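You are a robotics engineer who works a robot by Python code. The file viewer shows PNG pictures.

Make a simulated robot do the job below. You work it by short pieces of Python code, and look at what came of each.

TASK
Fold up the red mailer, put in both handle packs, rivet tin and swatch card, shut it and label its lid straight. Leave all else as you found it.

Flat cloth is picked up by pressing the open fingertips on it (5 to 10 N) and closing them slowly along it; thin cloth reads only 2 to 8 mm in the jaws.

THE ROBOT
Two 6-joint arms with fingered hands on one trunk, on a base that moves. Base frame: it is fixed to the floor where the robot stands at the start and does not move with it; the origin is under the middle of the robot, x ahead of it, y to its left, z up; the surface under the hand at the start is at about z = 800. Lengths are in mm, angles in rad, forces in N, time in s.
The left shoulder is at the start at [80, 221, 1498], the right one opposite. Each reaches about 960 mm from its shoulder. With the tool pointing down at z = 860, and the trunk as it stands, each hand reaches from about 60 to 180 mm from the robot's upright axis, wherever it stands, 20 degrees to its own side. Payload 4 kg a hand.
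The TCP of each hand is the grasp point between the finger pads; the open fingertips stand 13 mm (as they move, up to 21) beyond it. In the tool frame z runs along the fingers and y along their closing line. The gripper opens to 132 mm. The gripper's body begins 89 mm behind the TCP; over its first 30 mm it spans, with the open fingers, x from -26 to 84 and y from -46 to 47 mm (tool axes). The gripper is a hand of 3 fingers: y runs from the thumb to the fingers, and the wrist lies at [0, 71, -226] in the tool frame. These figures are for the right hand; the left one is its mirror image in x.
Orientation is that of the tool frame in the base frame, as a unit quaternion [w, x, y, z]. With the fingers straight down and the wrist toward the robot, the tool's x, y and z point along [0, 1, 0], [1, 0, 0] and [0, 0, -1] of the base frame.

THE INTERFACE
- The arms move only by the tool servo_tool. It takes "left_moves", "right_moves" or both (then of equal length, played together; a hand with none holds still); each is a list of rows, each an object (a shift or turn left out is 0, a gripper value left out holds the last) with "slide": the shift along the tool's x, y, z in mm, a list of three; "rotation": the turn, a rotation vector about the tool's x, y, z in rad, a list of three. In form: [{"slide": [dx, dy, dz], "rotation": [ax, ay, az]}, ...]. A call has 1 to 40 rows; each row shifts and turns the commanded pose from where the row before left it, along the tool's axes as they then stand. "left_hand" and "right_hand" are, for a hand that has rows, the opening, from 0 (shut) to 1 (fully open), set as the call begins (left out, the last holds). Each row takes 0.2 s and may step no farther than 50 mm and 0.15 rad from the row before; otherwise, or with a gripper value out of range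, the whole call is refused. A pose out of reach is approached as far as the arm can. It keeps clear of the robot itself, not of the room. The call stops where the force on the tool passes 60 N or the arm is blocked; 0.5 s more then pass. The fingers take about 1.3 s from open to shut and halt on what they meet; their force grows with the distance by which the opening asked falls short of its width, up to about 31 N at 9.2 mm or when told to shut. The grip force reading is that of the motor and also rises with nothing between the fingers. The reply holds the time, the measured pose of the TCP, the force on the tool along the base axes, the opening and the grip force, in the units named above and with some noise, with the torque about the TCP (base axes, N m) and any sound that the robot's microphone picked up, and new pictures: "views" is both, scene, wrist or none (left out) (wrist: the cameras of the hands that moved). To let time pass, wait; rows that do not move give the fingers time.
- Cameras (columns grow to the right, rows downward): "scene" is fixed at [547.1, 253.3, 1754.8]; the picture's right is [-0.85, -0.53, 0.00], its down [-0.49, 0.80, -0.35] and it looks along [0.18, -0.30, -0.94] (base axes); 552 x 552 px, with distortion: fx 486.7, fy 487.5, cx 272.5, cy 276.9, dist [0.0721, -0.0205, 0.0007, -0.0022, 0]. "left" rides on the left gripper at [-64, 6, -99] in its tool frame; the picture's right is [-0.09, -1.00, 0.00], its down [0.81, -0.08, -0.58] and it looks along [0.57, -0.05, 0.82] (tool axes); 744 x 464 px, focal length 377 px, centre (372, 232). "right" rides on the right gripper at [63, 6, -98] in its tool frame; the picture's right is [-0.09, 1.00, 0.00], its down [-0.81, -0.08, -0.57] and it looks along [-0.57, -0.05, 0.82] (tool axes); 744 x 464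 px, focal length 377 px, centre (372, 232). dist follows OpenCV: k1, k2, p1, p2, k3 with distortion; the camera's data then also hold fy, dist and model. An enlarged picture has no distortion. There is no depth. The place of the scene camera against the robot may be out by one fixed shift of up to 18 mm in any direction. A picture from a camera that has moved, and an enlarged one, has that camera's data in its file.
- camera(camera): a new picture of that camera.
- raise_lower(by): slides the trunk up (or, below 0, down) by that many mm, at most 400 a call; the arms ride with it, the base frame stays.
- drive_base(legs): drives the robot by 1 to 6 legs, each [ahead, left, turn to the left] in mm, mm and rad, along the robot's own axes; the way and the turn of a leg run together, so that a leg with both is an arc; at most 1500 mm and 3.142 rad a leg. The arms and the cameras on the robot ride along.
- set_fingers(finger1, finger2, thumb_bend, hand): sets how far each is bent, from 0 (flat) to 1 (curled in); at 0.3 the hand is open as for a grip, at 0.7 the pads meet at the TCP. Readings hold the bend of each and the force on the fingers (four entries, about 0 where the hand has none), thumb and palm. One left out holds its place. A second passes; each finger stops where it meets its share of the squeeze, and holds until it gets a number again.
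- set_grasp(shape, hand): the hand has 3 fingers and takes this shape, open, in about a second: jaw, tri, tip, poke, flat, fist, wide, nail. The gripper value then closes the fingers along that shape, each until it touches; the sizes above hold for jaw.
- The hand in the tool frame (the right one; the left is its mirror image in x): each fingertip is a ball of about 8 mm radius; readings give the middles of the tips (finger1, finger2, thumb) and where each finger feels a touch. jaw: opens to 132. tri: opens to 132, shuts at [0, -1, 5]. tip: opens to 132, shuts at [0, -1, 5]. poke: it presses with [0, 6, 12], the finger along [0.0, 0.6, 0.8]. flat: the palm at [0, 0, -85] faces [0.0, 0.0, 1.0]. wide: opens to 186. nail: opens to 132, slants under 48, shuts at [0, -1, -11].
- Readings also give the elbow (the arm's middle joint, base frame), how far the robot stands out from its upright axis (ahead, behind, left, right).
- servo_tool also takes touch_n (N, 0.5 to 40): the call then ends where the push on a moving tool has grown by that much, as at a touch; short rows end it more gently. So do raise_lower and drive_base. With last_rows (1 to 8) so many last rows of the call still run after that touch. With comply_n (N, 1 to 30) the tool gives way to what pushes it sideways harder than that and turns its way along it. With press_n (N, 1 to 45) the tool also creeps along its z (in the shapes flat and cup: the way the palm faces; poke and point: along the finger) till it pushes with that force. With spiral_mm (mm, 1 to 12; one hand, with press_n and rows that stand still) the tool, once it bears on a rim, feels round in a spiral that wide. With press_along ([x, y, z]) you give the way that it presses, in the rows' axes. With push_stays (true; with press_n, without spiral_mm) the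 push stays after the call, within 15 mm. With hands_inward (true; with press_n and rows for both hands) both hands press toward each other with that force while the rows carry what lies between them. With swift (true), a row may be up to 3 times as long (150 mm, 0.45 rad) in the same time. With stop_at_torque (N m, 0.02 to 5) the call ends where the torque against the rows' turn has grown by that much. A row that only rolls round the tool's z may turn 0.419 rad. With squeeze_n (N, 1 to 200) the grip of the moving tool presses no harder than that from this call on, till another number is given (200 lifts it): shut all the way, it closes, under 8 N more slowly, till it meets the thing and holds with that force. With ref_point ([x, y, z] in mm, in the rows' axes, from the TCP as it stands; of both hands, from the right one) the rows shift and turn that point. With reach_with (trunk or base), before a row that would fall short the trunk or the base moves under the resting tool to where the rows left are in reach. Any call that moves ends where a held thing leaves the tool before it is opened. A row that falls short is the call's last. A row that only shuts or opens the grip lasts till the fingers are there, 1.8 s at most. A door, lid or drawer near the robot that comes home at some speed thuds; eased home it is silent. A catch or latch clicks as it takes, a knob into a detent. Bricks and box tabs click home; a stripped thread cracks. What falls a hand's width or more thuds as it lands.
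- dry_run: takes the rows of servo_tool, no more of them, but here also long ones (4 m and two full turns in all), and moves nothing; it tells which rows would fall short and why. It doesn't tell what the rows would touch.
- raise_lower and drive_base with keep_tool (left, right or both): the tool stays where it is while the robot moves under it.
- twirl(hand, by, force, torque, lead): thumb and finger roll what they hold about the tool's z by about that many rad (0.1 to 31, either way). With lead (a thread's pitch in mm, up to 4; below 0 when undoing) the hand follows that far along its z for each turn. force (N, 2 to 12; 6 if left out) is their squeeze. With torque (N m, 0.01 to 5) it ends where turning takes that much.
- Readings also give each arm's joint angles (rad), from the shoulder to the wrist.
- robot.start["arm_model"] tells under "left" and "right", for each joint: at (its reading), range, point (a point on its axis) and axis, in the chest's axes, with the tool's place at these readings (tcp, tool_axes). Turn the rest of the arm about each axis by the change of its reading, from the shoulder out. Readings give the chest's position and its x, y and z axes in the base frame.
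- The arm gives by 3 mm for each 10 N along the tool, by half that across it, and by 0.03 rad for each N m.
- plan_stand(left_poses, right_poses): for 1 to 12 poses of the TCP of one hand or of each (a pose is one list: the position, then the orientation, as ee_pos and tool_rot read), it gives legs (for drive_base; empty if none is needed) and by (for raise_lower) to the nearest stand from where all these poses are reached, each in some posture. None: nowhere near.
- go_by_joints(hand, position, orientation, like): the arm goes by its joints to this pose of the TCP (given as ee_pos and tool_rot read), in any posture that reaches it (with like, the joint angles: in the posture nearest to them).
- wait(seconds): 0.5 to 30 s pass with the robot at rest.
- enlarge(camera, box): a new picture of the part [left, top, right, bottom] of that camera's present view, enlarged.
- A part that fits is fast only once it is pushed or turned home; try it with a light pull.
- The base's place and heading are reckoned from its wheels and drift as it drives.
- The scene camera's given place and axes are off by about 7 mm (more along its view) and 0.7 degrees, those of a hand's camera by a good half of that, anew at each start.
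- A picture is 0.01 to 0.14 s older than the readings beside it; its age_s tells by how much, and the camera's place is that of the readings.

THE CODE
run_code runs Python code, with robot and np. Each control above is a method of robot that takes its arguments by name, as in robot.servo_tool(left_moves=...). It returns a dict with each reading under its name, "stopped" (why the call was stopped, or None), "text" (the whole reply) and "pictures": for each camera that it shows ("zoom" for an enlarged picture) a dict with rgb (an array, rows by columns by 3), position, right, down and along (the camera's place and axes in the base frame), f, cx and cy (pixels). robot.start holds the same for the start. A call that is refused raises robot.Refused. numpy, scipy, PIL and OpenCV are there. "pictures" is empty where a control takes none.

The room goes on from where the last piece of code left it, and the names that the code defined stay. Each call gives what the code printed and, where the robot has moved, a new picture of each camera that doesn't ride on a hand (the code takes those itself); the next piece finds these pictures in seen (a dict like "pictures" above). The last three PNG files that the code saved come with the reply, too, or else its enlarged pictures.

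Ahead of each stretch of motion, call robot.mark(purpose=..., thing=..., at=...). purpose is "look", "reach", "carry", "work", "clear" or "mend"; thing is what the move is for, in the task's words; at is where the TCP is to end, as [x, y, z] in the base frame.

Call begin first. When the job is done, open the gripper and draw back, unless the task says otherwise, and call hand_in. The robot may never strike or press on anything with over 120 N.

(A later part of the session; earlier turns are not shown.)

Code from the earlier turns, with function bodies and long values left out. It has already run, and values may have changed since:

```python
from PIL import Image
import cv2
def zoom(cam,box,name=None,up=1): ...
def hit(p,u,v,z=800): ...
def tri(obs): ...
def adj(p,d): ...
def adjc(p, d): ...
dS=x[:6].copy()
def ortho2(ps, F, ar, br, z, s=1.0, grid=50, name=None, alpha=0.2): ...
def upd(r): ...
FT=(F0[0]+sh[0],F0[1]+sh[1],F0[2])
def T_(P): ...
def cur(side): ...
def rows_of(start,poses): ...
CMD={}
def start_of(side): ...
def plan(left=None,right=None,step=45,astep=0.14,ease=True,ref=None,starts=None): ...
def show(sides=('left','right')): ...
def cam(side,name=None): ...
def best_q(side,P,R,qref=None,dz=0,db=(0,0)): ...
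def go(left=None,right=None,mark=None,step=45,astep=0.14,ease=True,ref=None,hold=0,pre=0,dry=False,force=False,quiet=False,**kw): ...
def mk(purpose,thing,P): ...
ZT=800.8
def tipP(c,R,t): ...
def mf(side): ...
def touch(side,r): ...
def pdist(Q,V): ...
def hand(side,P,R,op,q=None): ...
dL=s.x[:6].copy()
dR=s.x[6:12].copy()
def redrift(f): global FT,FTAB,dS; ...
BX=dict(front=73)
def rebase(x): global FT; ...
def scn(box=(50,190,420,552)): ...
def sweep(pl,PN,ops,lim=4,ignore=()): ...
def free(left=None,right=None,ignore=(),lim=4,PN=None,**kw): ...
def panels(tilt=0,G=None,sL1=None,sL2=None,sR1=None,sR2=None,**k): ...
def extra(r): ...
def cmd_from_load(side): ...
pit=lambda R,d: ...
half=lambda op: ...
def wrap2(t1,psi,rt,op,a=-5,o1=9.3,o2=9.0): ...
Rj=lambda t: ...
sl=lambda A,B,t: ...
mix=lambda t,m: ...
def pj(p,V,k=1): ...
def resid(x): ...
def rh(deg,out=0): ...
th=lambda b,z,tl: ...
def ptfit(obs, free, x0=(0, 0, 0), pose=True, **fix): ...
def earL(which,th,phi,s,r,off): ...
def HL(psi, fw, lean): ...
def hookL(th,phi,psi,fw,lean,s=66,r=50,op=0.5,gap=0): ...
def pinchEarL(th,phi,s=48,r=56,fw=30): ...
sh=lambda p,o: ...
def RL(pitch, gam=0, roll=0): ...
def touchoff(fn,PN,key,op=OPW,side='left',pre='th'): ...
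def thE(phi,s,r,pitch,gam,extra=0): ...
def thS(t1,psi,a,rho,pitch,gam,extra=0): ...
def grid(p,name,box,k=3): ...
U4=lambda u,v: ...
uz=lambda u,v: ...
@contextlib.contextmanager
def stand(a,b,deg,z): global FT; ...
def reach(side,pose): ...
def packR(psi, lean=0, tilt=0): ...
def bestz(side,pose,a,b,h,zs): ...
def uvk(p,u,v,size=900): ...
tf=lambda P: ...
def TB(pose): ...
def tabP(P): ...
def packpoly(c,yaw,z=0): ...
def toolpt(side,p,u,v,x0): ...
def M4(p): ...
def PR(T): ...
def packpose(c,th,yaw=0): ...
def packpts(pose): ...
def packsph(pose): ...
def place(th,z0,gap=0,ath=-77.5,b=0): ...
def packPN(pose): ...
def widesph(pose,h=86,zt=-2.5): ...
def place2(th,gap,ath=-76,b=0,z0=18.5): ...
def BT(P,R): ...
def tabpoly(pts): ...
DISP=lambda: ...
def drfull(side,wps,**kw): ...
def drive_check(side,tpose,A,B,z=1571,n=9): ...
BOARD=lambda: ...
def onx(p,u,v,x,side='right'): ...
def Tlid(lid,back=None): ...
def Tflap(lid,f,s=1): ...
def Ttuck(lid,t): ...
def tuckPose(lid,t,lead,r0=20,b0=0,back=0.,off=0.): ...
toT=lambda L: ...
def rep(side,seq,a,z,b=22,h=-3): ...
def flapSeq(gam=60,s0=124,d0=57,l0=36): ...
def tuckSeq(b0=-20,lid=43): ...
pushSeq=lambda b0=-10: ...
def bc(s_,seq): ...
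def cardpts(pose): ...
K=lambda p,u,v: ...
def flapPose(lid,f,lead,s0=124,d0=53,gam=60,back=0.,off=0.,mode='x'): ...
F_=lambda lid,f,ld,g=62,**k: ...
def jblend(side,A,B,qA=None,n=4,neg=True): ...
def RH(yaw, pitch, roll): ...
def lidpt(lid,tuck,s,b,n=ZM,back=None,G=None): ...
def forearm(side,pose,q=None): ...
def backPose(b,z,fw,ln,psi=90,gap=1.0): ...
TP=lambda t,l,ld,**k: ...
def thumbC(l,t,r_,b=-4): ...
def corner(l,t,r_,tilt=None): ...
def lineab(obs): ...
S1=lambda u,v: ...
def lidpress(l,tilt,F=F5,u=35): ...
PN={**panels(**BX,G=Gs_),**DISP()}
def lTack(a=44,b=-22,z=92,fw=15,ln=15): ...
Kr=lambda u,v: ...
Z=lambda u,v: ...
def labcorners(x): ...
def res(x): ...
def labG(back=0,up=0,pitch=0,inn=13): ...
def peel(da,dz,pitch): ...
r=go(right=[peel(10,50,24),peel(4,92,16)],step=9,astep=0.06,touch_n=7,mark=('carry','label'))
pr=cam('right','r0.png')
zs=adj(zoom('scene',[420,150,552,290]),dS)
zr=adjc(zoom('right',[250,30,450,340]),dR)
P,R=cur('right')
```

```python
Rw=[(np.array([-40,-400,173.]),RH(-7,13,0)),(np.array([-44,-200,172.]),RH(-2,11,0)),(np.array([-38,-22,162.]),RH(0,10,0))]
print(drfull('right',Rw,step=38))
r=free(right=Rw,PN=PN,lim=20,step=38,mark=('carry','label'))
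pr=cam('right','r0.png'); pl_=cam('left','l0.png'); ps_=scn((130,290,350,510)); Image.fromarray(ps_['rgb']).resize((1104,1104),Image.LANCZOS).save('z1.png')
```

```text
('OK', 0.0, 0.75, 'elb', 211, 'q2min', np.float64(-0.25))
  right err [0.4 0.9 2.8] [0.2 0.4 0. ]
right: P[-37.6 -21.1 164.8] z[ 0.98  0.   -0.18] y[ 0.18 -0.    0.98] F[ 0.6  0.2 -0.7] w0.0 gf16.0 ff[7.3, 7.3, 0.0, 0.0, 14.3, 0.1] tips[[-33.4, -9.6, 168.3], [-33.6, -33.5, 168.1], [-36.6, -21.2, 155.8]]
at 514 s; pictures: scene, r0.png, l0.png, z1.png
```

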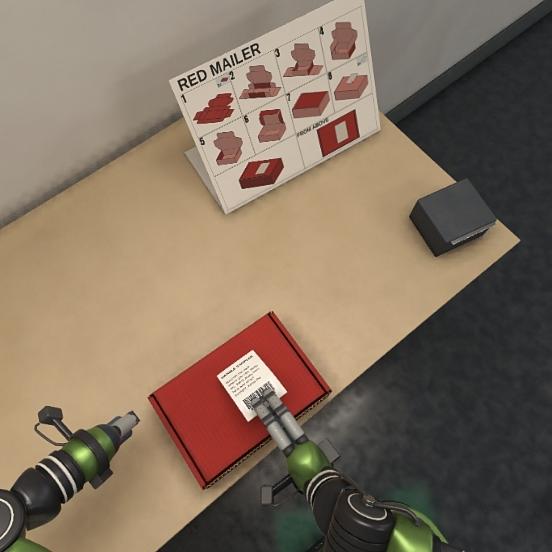

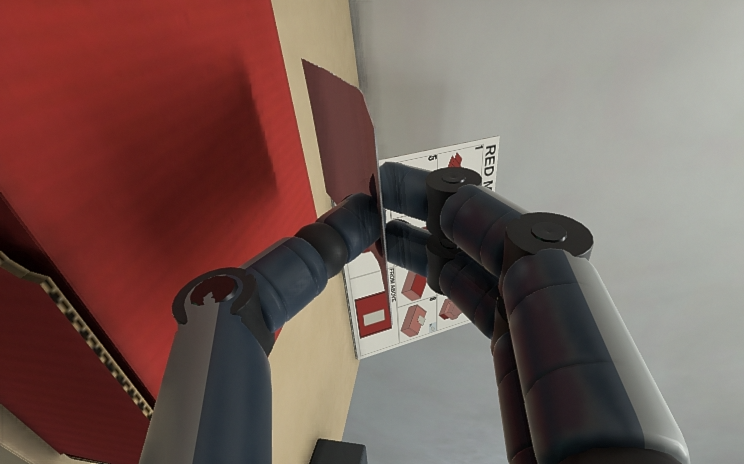

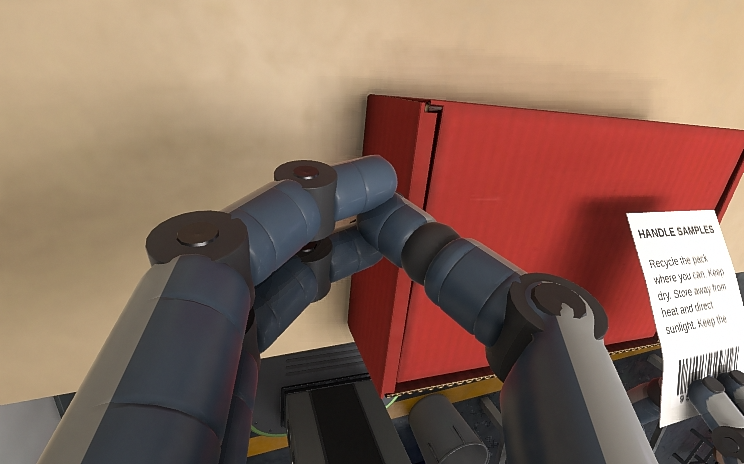

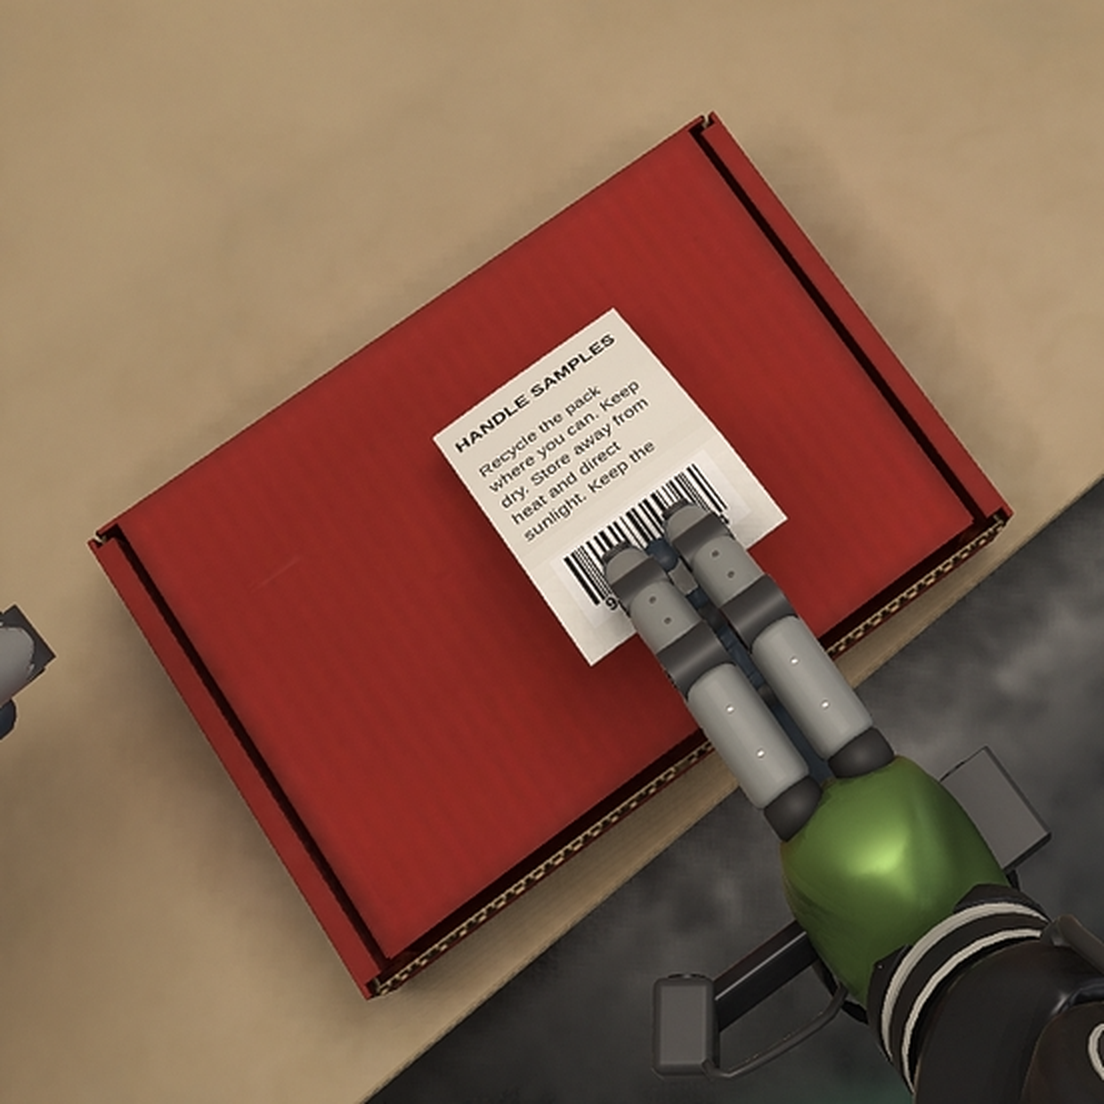

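```python
S1=lambda u,v: uvk(ps_,u,v,1104)
bc_=np.array([T_(hit(*S1(*uv),ZT+84)) for uv in((89,543),(715,112),(1013,517),(367,999))]); print('box',bc_.round(1),bc_.mean(0).round(1))
lc_=np.array([T_(hit(*S1(*uv),ZT+82)) for uv in((119,524),(690,131),(972,523),(390,959))]); print('lid',lc_.round(1),lc_.mean(0).round(1))
def yaw4(c): 
    u=(c[0]-c[3])+(c[1]-c[2]); v=(c[0]-c[1])+(c[3]-c[2]); return round(np.degrees(np.arctan2(u[1],u[0])),2),round(np.degrees(np.arctan2(v[1],v[0]))-90,2)
print(yaw4(bc_),yaw4(lc_))
L={'farL':((433,438),(626.5,213),(302.5,59)),'farR':((613,308),(714,210),(326,192)),'nearR':((788,519),None,(392.5,325)),'nearL':((591,665),(660,427),(375.3,127))}
Lh=[];Ls=[]
for k,(s_,l_,r_) in L.items():
    o=[S1(*s_),(pr,*r_)]+([(pl_,*l_)] if l_ else []); Pw,e=tri(o); Lh.append(T_(Pw)); print(k,T_(Pw).round(1),np.round(e,1), 'hands only',T_(tri(o[1:])[0]).round(1) if l_ else '')
Lh=np.array(Lh); zf=Lh[:2,2].mean(); zn=Lh[2:,2].mean()
Ls=np.array([T_(hit(*S1(*L[k][0]),ZT+z_)) for k,z_ in zip(L,(zf,zf,zn,zn))]); print(Ls.round(1),yaw4(Ls),yaw4(Lh))
zb=zoom('scene',[312,105,366,160]); Image.fromarray(zb['rgb']).resize((1104,1104),Image.LANCZOS).save('z2.png')
```

```text
box [[  90.8  136.2   84. ]
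 [  89.3 -134.6   84. ]
 [ -92.9 -132.1   84. ]
 [ -90.4  137.3   84. ]] [-0.8  1.7 84. ]
lid [[  90.7  124.5   82. ]
 [  89.3 -123.1   82. ]
 [ -86.  -119.4   82. ]
 [ -84.5  124.7   82. ]] [ 2.4  1.7 82. ]
(np.float64(-0.58), np.float64(-0.42)) (np.float64(-0.63), np.float64(-0.33))
farL [ 45.8  16.8 116.1] [2.6 0.6 2.3] hands only [ 47.9  15.8 115.8]
farR [ 46.7 -58.3 115.7] [2.4 1.  2.5] hands only [ 48.6 -59.  115.5]
nearR [-53.6 -57.5 169.5] [2.5 2.5] hands only 
nearL [-53.1  16.3 170.4] [2.5 0.8 2.7] hands only [-50.3  15.9 170.4]
[[ 43.5  18.  115.9]
 [ 44.2 -58.1 115.9]
 [-55.6 -59.  169.9]
 [-55.4  17.2 169.9]] (np.float64(0.51), np.float64(0.21)) (np.float64(-0.1), np.float64(0.13))
at 516 s; pictures: z2.png
```

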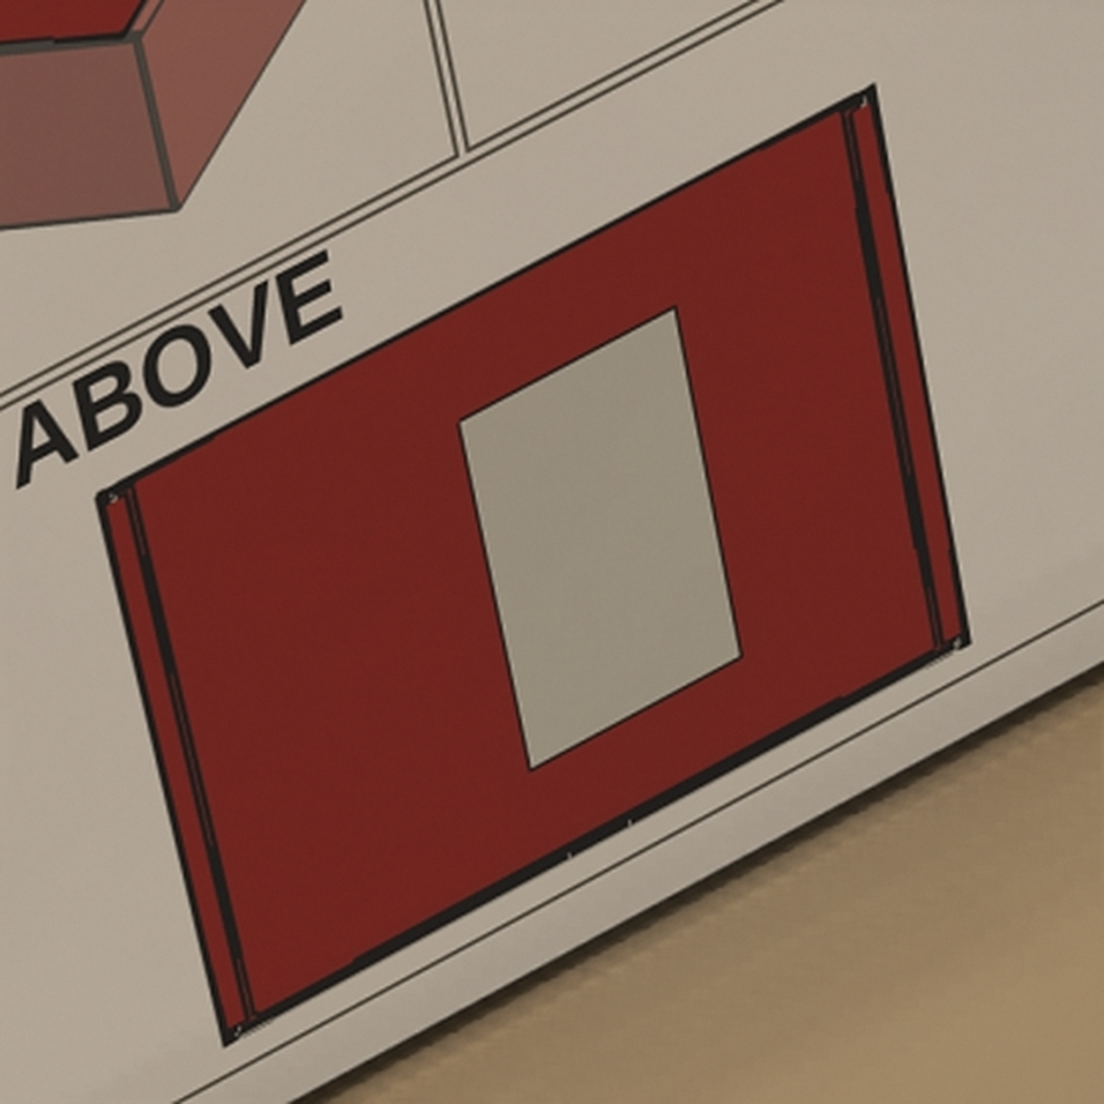

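```python
Hm=cv2.getPerspectiveTransform(np.float32([(97,494),(875,85),(970,642),(226,1045)]),np.float32([(92,136),(92,-136),(-92,-136),(-92,136)]))
tl_=cv2.perspectiveTransform(np.float32([[(459,421),(677,306),(741,657),(531,771)]]),Hm)[0]; print(tl_.round(1),tl_.mean(0).round(1))
redrift((4.3,-1.6,0)); rebase((-0.8,1.7,-0.5)); Gs_=np.eye(4); PN={**panels(**BX),**DISP()}
ps_=scn((130,290,350,510)); S1=lambda u,v: uvk(ps_,u,v,1104)
for nm,s_,l_ in (('lid rearL',(119,524),(442,105)),('wall rearL',(89,543),(423,101)),('wall frontL',(367,999),(385,395)),('wall frontR',(1013,517),(668,344))):
    Pw,e=tri([S1(*s_),(pl_,*l_)]); print(nm,T_(Pw).round(1),np.round(e,1))
Lh=np.array([T_(tri([S1(*s_),(pr,*r_)]+([(pl_,*l_)] if l_ else []))[0]) for s_,l_,r_ in L.values()]); print(Lh.round(1))
Ls=np.array([T_(hit(*S1(*L[k][0]),ZT+z_)) for k,z_ in zip(L,(zf,zf,zn,zn))]); print(Ls.round(1),yaw4(Ls))
P,R=cur('right'); print(P.round(1),np.degrees(np.arctan2(R[1,2],R[0,2])).round(2),[(R.T@(c-P)).round(1) for c in Ls])
print('h1',onx(pr,360.5,92.5,38.2),onx(pr,330,71,38.2))
```

```text
[[ 58.   18.4]
 [ 57.9 -58.7]
 [-58.1 -58. ]
 [-58.3  18.4]] [ -0.1 -20. ]
box in table frame [-123.    0.] -3.25
lid rearL [ 89.7 123.4  84.3] [0.2 0.2]
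wall rearL [ 90.2 134.9  86. ] [0.3 0.3]
wall frontL [-89.8 132.9  85.3] [2.1 2.1]
wall frontR [ -89.5 -134.8   88.4] [1.9 1.9]
[[ 44.2  16.4 115.9]
 [ 45.7 -59.1 115.4]
 [-53.1 -60.4 168.9]
 [-54.4  15.2 170.4]]
[[ 44.2  16.7 115.9]
 [ 45.5 -59.4 115.9]
 [-54.2 -61.2 169.9]
 [-54.8  15.  169.9]] (np.float64(1.01), np.float64(0.71))
[-40.9 -21.5 164.8] 0.58 [array([ 37.2, -32.7,  92.9]), array([-38.9, -32.4,  93.5]), array([-39.5,   2.7, -14.4]), array([ 36.7,   2.5, -14.2])]
h1 [38.2 -2.1 16.8] [ 38.2 -15.3  52.7]
at 518 s; pictures: 1068_zoom.png
```

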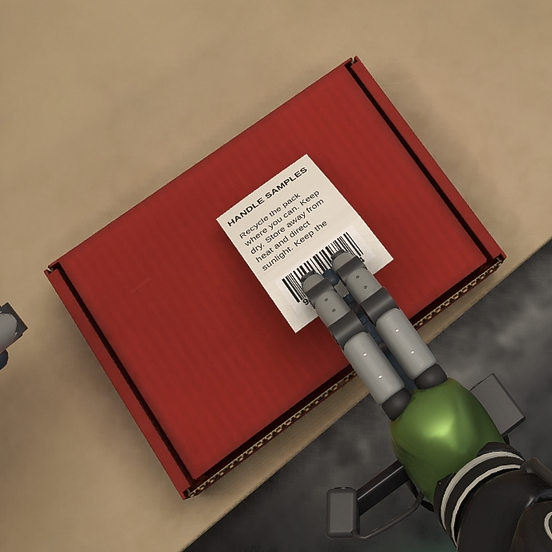

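```python
YAWH=-0.29; E_=np.array([57.8,-20.8,84.3]); FAR=np.array([-0.85,-32.5,93.2]); H1=np.array([-1.3,-2.4,23.8])
def layPose(el,pitch,rho=75.8): return tipP(E_+rho*np.array([-np.cos(np.radians(el)),0,np.sin(np.radians(el))]),RH(YAWH,pitch,0),H1)
CMD.pop('right',None)
t0=tipP(E_+[0,0,5],RH(YAWH,10,0),FAR); print(t0[0].round(1),layPose(33.5,10)[0].round(1))
r=go(right=[t0],step=9,mark=('carry','label'))
pr=cam('right','r0.png'); pl_=cam('left','l0.png'); ps_=scn((130,290,350,510)); Image.fromarray(ps_['rgb']).resize((1104,1104),Image.LANCZOS).save('z1.png')
zz=scn((200,335,310,445)); ortho2([zz],FT,(-70,100),(-90,50),ZT+89,s=6,grid=10,name='o.png',alpha=0.15)
```

```text
[-28.3 -19.5 137.5] [-28.4 -19.4 132.6]
  right err [ 0.5 -0.8 -1.1] [-0.1 -0.1  0.3]
right: P[-27.8 -20.4 136.4] z[ 0.99 -0.   -0.17] y[0.17 0.   0.99] F[ 1.1 -0.1 -0.5] w0.0 gf15.8 ff[7.1, 7.1, 0.1, 0.0, 14.2, 0.1] tips[[-23.6, -8.8, 139.9], [-23.8, -32.7, 139.8], [-26.7, -20.6, 127.4]]
at 522 s; pictures: scene, l0.png, z1.png, o.png
```

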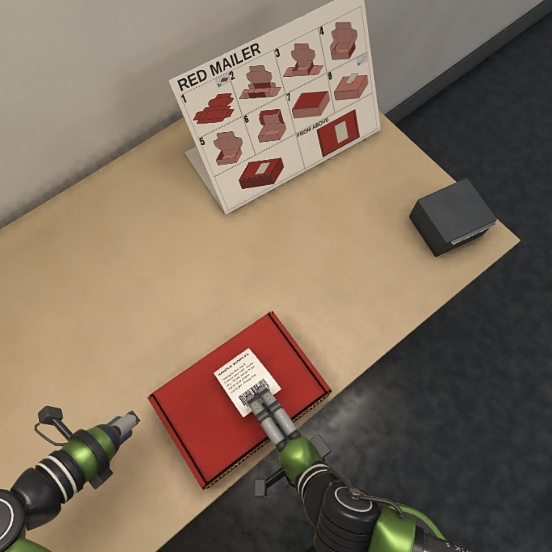

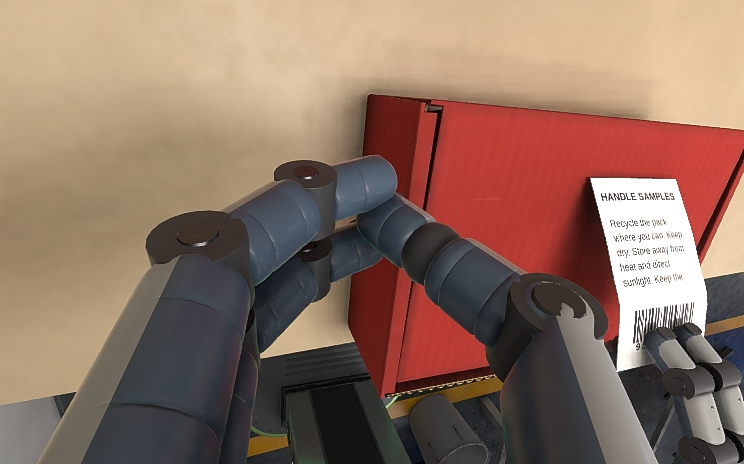

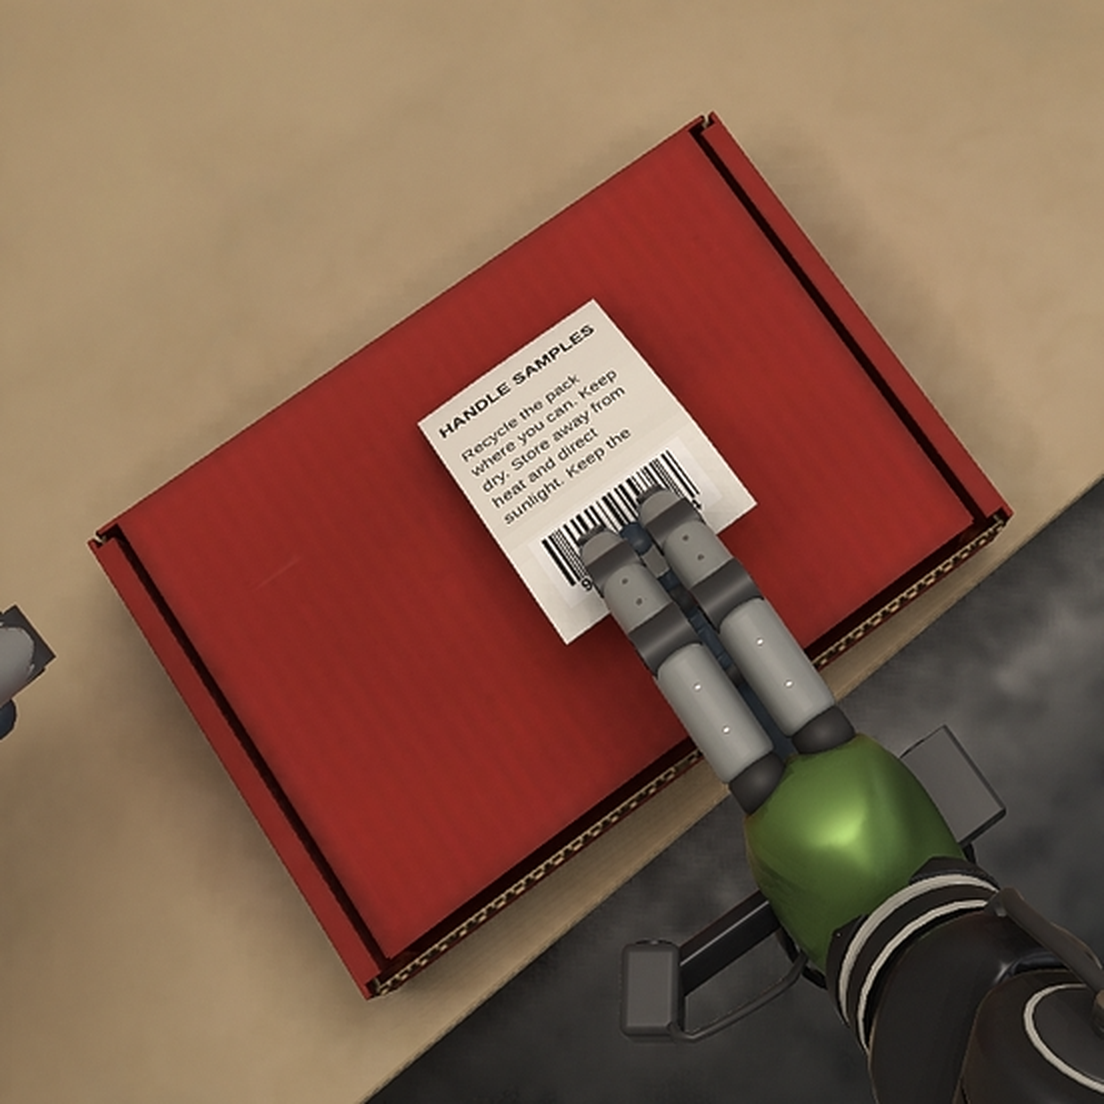

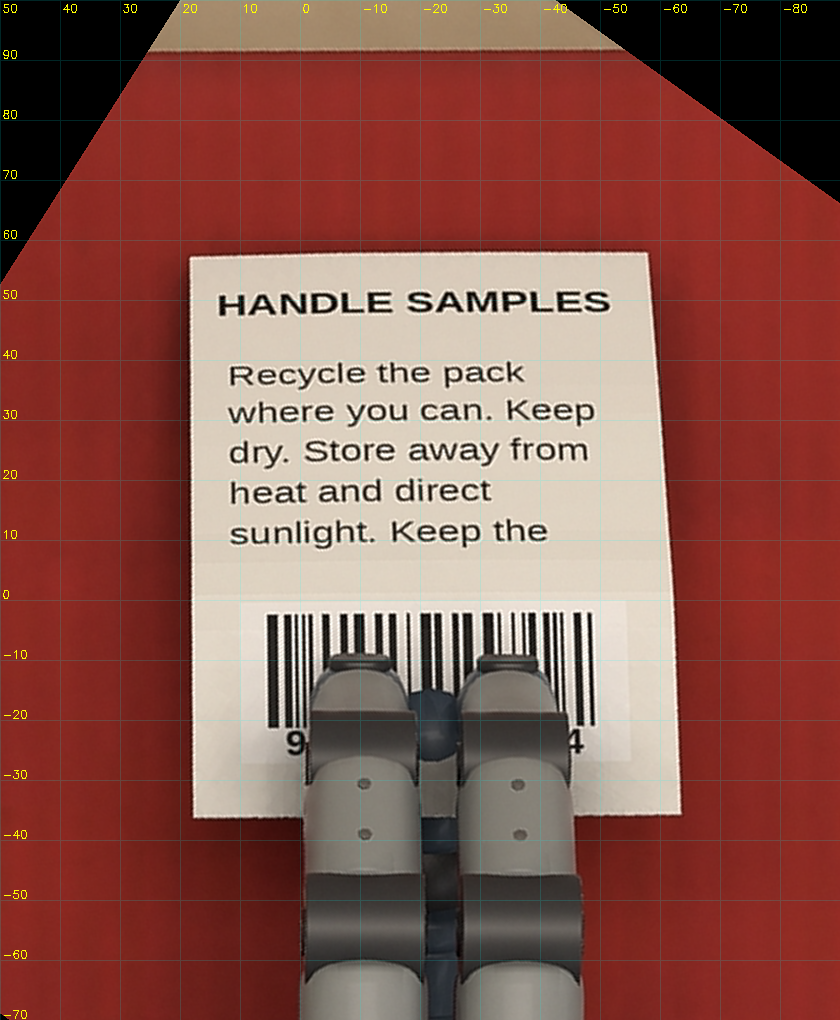

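```python
YAWH=-0.5; E_=np.array([57.8,-21.0,84.3])
Rw=[tipP(E_,RH(YAWH,10,0),FAR),layPose(22,20),layPose(13,30),layPose(7.5,35)]
lT=lambda a,z,b=-21: lTack(a,b,z,12,13)
Lw=[lT(48,168,130),lT(42,150,20),lT(39,102)]
print(drfull('right',Rw),drfull('left',Lw))
pl=plan(left=Lw,right=Rw,step=32,astep=0.05)
print(len(pl['left'][1]),sweep(pl,PN,{'left':1.0,'right':0.0},lim=14))
for (pL,pR) in zip(pl['left'][1],pl['right'][1]):
    n,Q,r_=hand('left',*pL,1.0); E3=np.array([[57.8,18,85],[57.8,-59,85]]); h=pR[0]+pR[1]@H1
    V=np.array([E3[0],E3[1],h+[0,-38,0],h+[0,38,0]]); print(round(float((pdist(Q,V)-r_).min())),end=' ')
```

```text
('OK', 0.1, 0.64, 'elb', 225, 'q2min', np.float64(-0.0)) ('OK', 0.0, 0.48, 'elb', 321, 'q2min', np.float64(0.45))
11 {'r:thP-front': (11.7, 2), 'r:thM-front': (9.8, 3), 'r:thP-lid': (12.5, 1), 'r:thM-lid': (7.1, 11), 'r:thP-tuck': (12.5, 1), 'r:thM-tuck': (8.0, 2), 'r:thD-lid': (5.6, 11), 'r:thT-lid': (9.6, 11), 'l:f1T-lid': (13.8, 11), 'l:f2T-lid': (8.9, 11)}
99 92 91 95 96 89 67 50 35 13 2
at 524 s; pictures: scene
```

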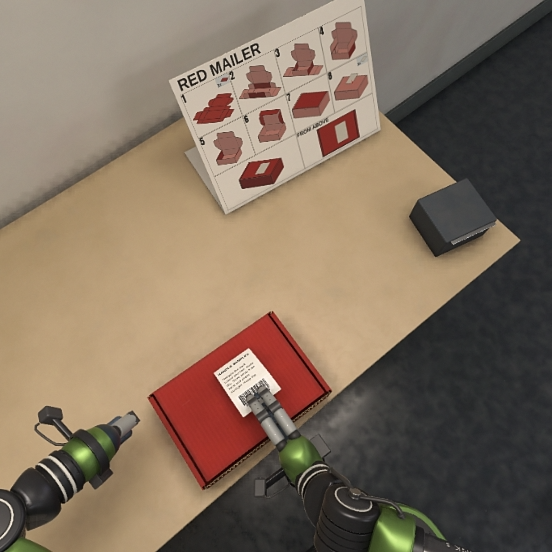

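```python
for fw in (0,3,6):
    q=best_q('left',*lTack(39,-21,92,fw,13)); print(fw,None if q is None else q.round(2))
lT=lambda a,z,b=-21,fw=1: lTack(a,b,z,fw,13)
Lw=[lT(48,168,130,10),lT(43,152,20,5),lT(39,106)]
d_=drfull('left',Lw+[lT(39,88)]); print(d_)
pl=plan(left=Lw,right=Rw,step=32,astep=0.05); c=sweep(pl,PN,{'left':1.0,'right':0.0},lim=5); print(c)
if d_[0]=='OK' and not c:
    r=go(left=Lw,right=Rw,step=32,astep=0.05,left_hand=1.0,squeeze_n=8,mark=('carry','label','right'))
    pr=cam('right','r0.png'); pl_=cam('left','l0.png'); zz=scn((200,335,310,445)); ortho2([zz],FT,(-70,100),(-90,50),ZT+85,s=6,grid=10,name='o.png',alpha=0.15)
```

```text
0 [-0.31  0.8   0.    0.43  1.   -1.14  1.46]
3 [-0.32  0.71  0.    0.6   0.97 -1.14  1.51]
6 [-0.32  0.65  0.    0.72  0.95 -1.12  1.52]
('OK', 0.1, 0.42, 'elb', 345, 'q2min', np.float64(0.47))
{}
  left err [ 0.5 -2.   0.9] [-0.1 -0.1 -0.1]
  right err [-1.2 -0.7 -0.9] [-0.2 -0.3  0.1]
left: P[ 39.4 -93.9 128.4] z[ 0.02 -0.23 -0.97] y[ 0.    0.97 -0.23] F[ 0.5 -0.4 -0.2] w131.8 gf0.0 ff[0.0, 0.0, 0.1, 0.0, 0.1, 0.0] tips[[51.9, -23.4, 107.5], [28.0, -23.0, 106.3], [39.7, -167.8, 141.4]]
right: P[-36.7 -20.2 108.9] z[ 0.82 -0.01 -0.57] y[ 0.57 -0.    0.82] F[-0.3 -0.1 -0.3] w0.0 gf8.0 ff[3.5, 3.4, 0.1, 0.0, 7.4, 0.0] tips[[-30.2, -8.5, 109.5], [-29.5, -31.8, 110.3], [-38.7, -21.0, 99.3]]
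at 530 s; pictures: scene, r0.png, l0.png, o.png
```

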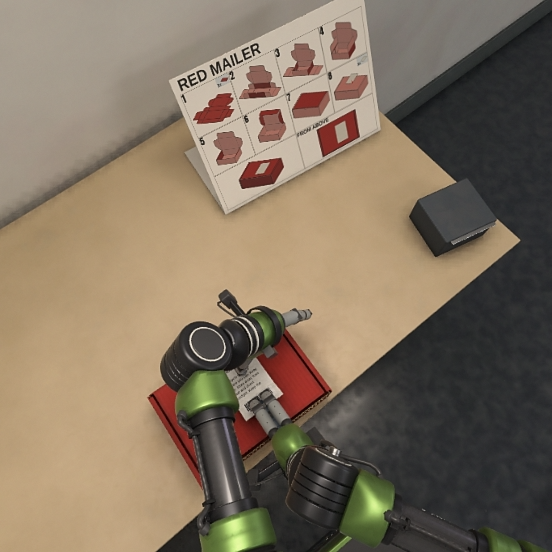

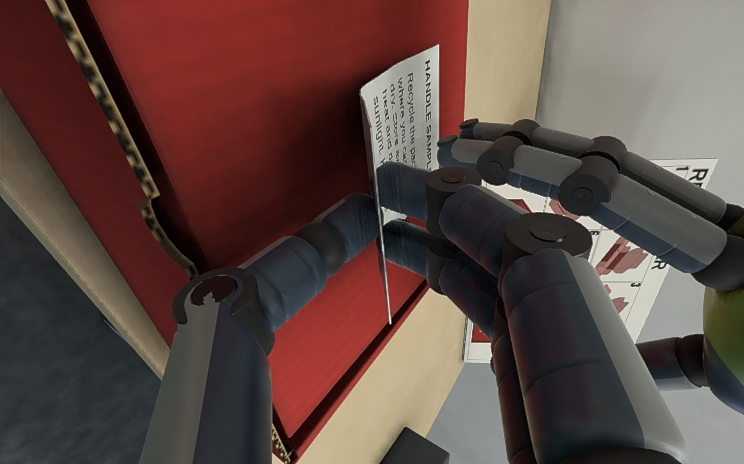

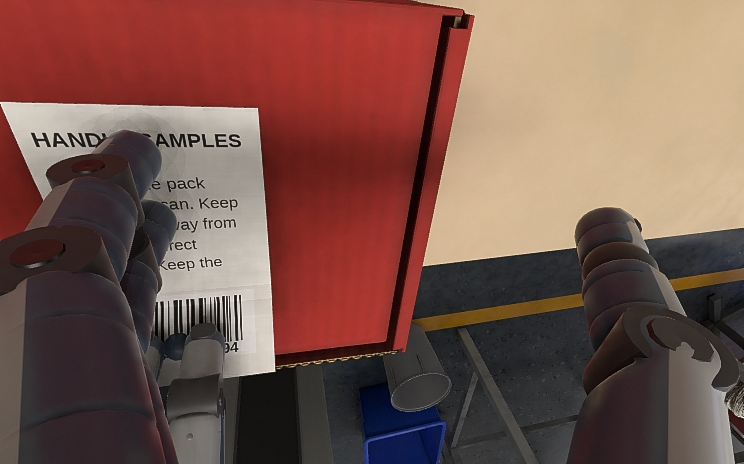

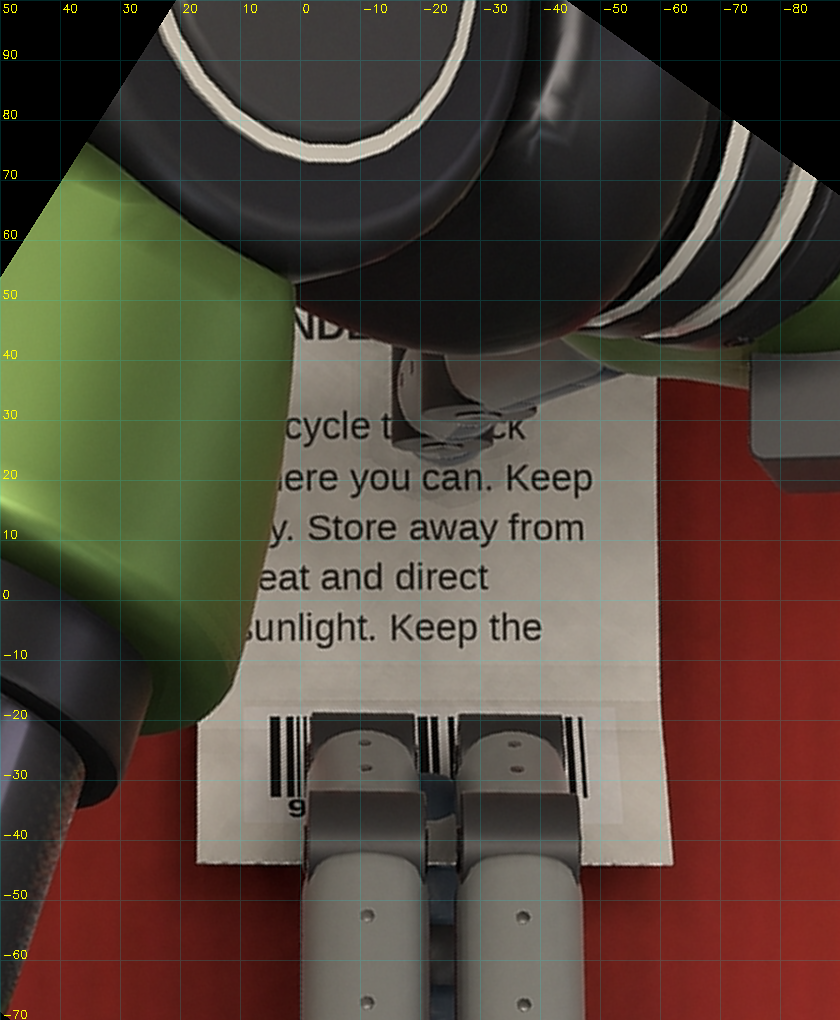

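```python
zl=adjc(zoom('left',[0,0,500,400]),dL)
ortho2([pl_],FT,(-100,105),(-150,40),ZT+84.3,s=5,grid=10,name='o.png',alpha=0.15)
pts={'farL':(0.5,101.5),'farR':(258.5,108),'edgeR':(270,270),'wallRrear':(474.5,15),'wallRfront':(405,351),'lidRrear':(443,17),'lidRfront':(389,341)}
q={k:T_(hit(pl_,*v,ZT+(85.5 if 'wall' in k else 84.3 if 'far' in k or 'rear' in k else 82.5 if 'lid' in k else 88))).round(1) for k,v in pts.items()}; print(q)
```

```text
{'farL': array([60. , 17.7, 84.3]), 'farR': array([ 60.2, -58.5,  84.3]), 'edgeR': array([-11.4, -58.5,  88. ]), 'wallRrear': array([  94.9, -133.2,   85.5]), 'wallRfront': array([ -85.4, -134.8,   85.5]), 'lidRrear': array([  93.3, -122.1,   84.3]), 'lidRfront': array([ -77.9, -124.4,   82.5])}
at 530 s; pictures: o.png
```

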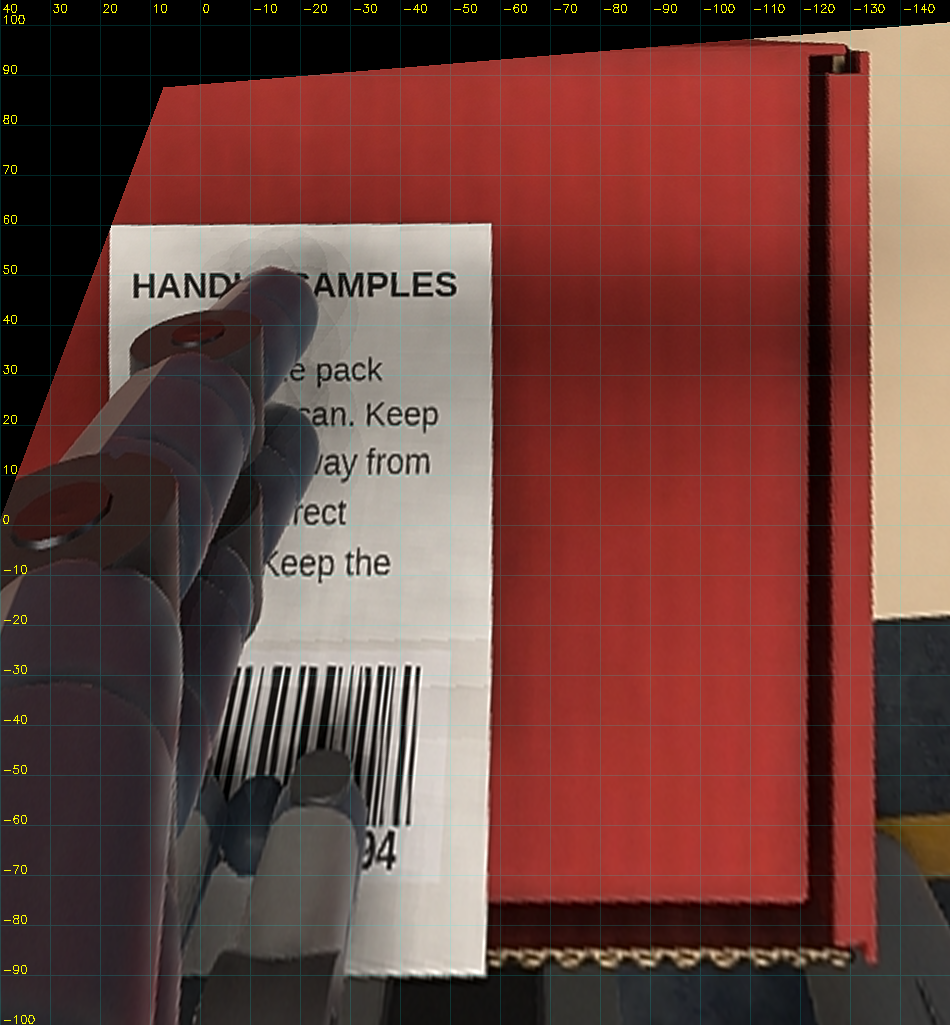

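```python
def pressL(n=8,down=11,rows=7,stay=False):
    P,R=cur('left'); d=R.T@np.array([0,0,-1.]); mk('work','label',P-[0,0,down+3])
    rs=[{'slide':[float(v) for v in d*down*k]} for k in (0.55,0.45)]+[{'slide':[0,0,0]}]*rows
    kw={'push_stays':True} if stay else {}
    r=upd(robot.servo_tool(left_moves=rs,press_n=n,press_along=[float(v) for v in d],**kw)); CMD.pop('left',None); extra(r); show(['left']); print(touch('left',r),mf('left')); return r
r=pressL(8,12,7,True); show(['right'])
pr=cam('right','r0.png'); pl_=cam('left','l0.png')
```

```text
left: P[ 41.  -94.7 109.7] z[ 0.02 -0.21 -0.98] y[-0.    0.98 -0.21] F[-0.9 -1.   7.6] w132.0 gf0.0 ff[0.5, 7.6, 0.0, 0.0, 0.1, 0.0] tips[[53.1, -23.7, 90.0], [29.3, -23.4, 88.9], [41.6, -168.8, 121.4]]
[([51.9, -21.5, 81.6], [-1.3, 2.2, -8.4]), ([27.3, -18.1, 82.6], [-1.9, 5.3, -6.3]), None] [-1.34 -1.79  7.67]
right: P[-36.9 -20.1 109.1] z[ 0.82 -0.01 -0.57] y[ 0.57 -0.    0.82] F[ 0.   0.  -0.3] w0.0 gf7.5 ff[3.4, 3.3, 0.0, 0.1, 7.1, 0.0] tips[[-30.4, -8.3, 109.7], [-31.0, -31.4, 110.6], [-38.9, -20.9, 99.5]]
at 532 s; pictures: scene, r0.png, l0.png
```

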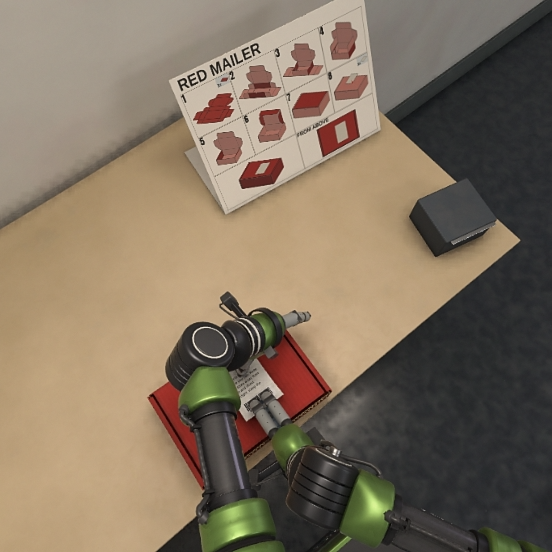

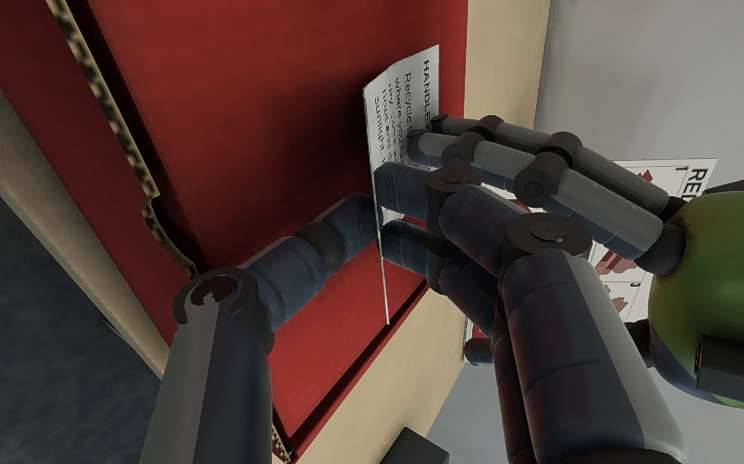

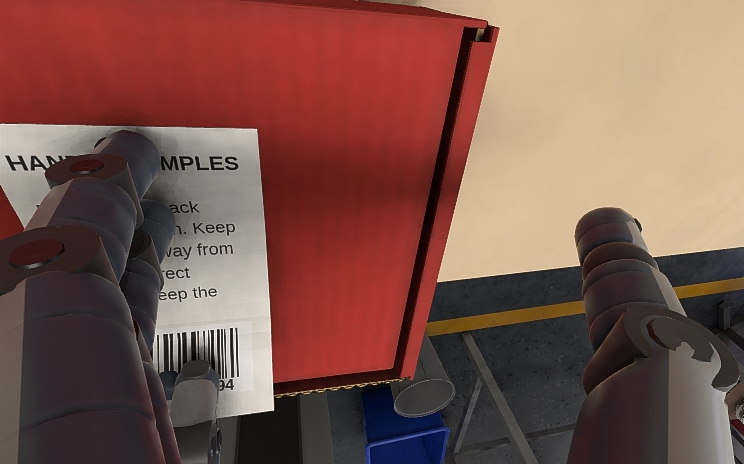

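```python
P0,R0=start_of('right')
Rw=[(P0+[-1,0,2.5],R0),(P0+[-14,0,6],R0),(P0+[-42,0,16],R0),(np.array([-125,-70,150.]),RH(0,35,0))]
pl=plan(right=Rw,step=16); print(sweep(pl,PN,{'right':0.1},lim=7))
P,R=pl['right'][0]
rows=[{'slide':[0,0,0]}]+rows_of(*pl['right'])
print(robot.dry_run(right_moves=rows)['text'].split('\n')[0])
mk('clear','label',Rw[-1][0])
r=upd(robot.servo_tool(right_moves=rows,right_hand=0.1)); CMD['right']=Rw[-1]; extra(r); show()
pr=cam('right','r0.png'); pl_=cam('left','l0.png')
```

```text
{'r:thD-lid': (5.7, 1)}
every row is in reach
left: P[ 41.1 -94.7 109.6] z[ 0.02 -0.21 -0.98] y[ 0.    0.98 -0.21] F[-1.3 -0.5  7.8] w131.9 gf0.1 ff[4.4, 2.9, 0.1, 0.0, 0.0, 0.0] tips[[53.6, -23.7, 90.1], [29.7, -23.3, 88.8], [41.4, -168.8, 121.2]]
right: P[-125.6  -72.6  149.6] z[ 0.82  0.01 -0.57] y[0.57 0.   0.82] F[ 0.1  0.3 -0.8] w14.4 gf0.0 ff[0.0, 0.1, 0.0, 0.0, 0.6, 0.0] tips[[-112.4, -60.1, 157.3], [-112.8, -84.2, 157.6], [-132.1, -72.4, 132.9]]
at 536 s; pictures: scene, r0.png, l0.png
```

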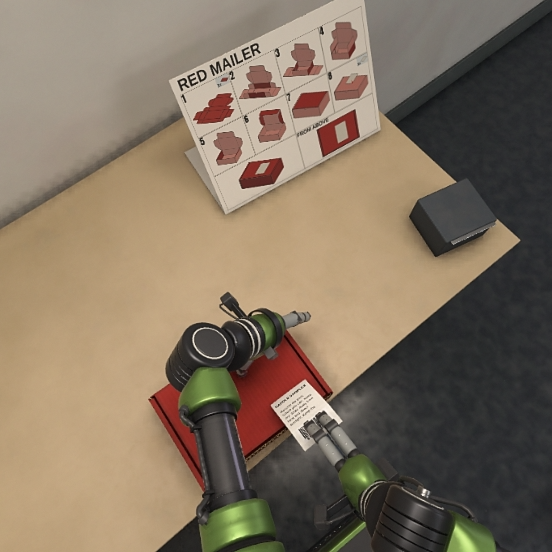

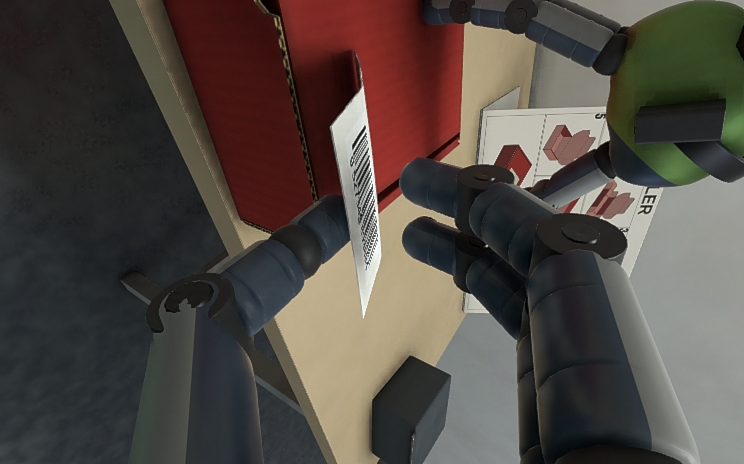

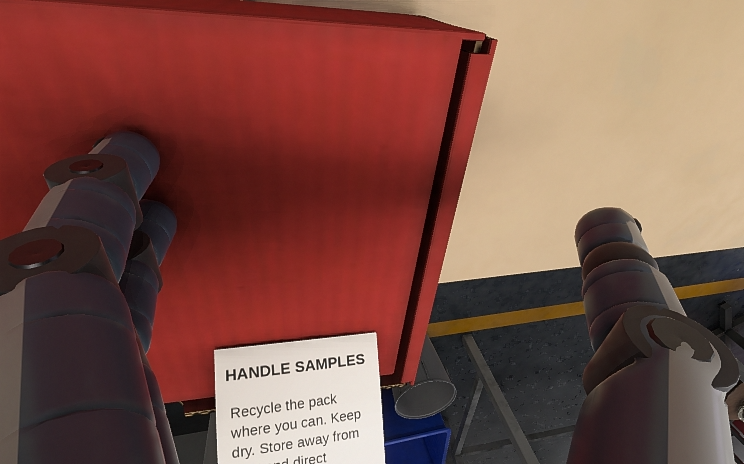

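```python
print([l for l in r['text'].split('\n') if 'right_' in l or 'heard' in l])
zr=adjc(zoom('right',[270,30,450,330]),dR); Image.fromarray(cv2.resize(zr['rgb'],None,fx=2,fy=2,interpolation=cv2.INTER_CUBIC)).save('z1.png')
ps_=scn((250,360,370,470)); Image.fromarray(ps_['rgb']).resize((1104,1104),Image.LANCZOS).save('z2.png')
ortho2([pl_],FT,(-120,105),(-150,40),ZT+84.3,s=4,grid=10,name='o.png',alpha=0.15)
```

```text
['right_ee_pos: [535.0, 176.3, 950.4]', 'right_tool_rot: [0.383, 0.735, 0.496, 0.259]', 'right_ft_force: [0.2, 0.2, -0.8]', 'right_torque: [-0.01, -0.02, 0.03]', 'right_grip_width: 14.4', 'right_grip_force: 0.0', 'right_shape: jaw', 'right_bend: [0.66, 0.67, 0.65]', 'right_finger forces: [0.0, 0.1, 0.0, 0.0, 0.6, 0.0]', 'right_fingertips: [[12.4, 13.9, 6.5], [-11.7, 13.8, 5.8], [0.2, -17.4, 4.2]]', 'right_touch: [-, -, [-0.6, -9.2, 2.0]]', 'right_joint angles: [-0.55, -0.188, 0.0, 1.911, -0.141, -1.497, 0.555]', 'right_elbow: [59.7, 172.6, 1123.0]']
at 536 s; pictures: z1.png, z2.png, o.png
```

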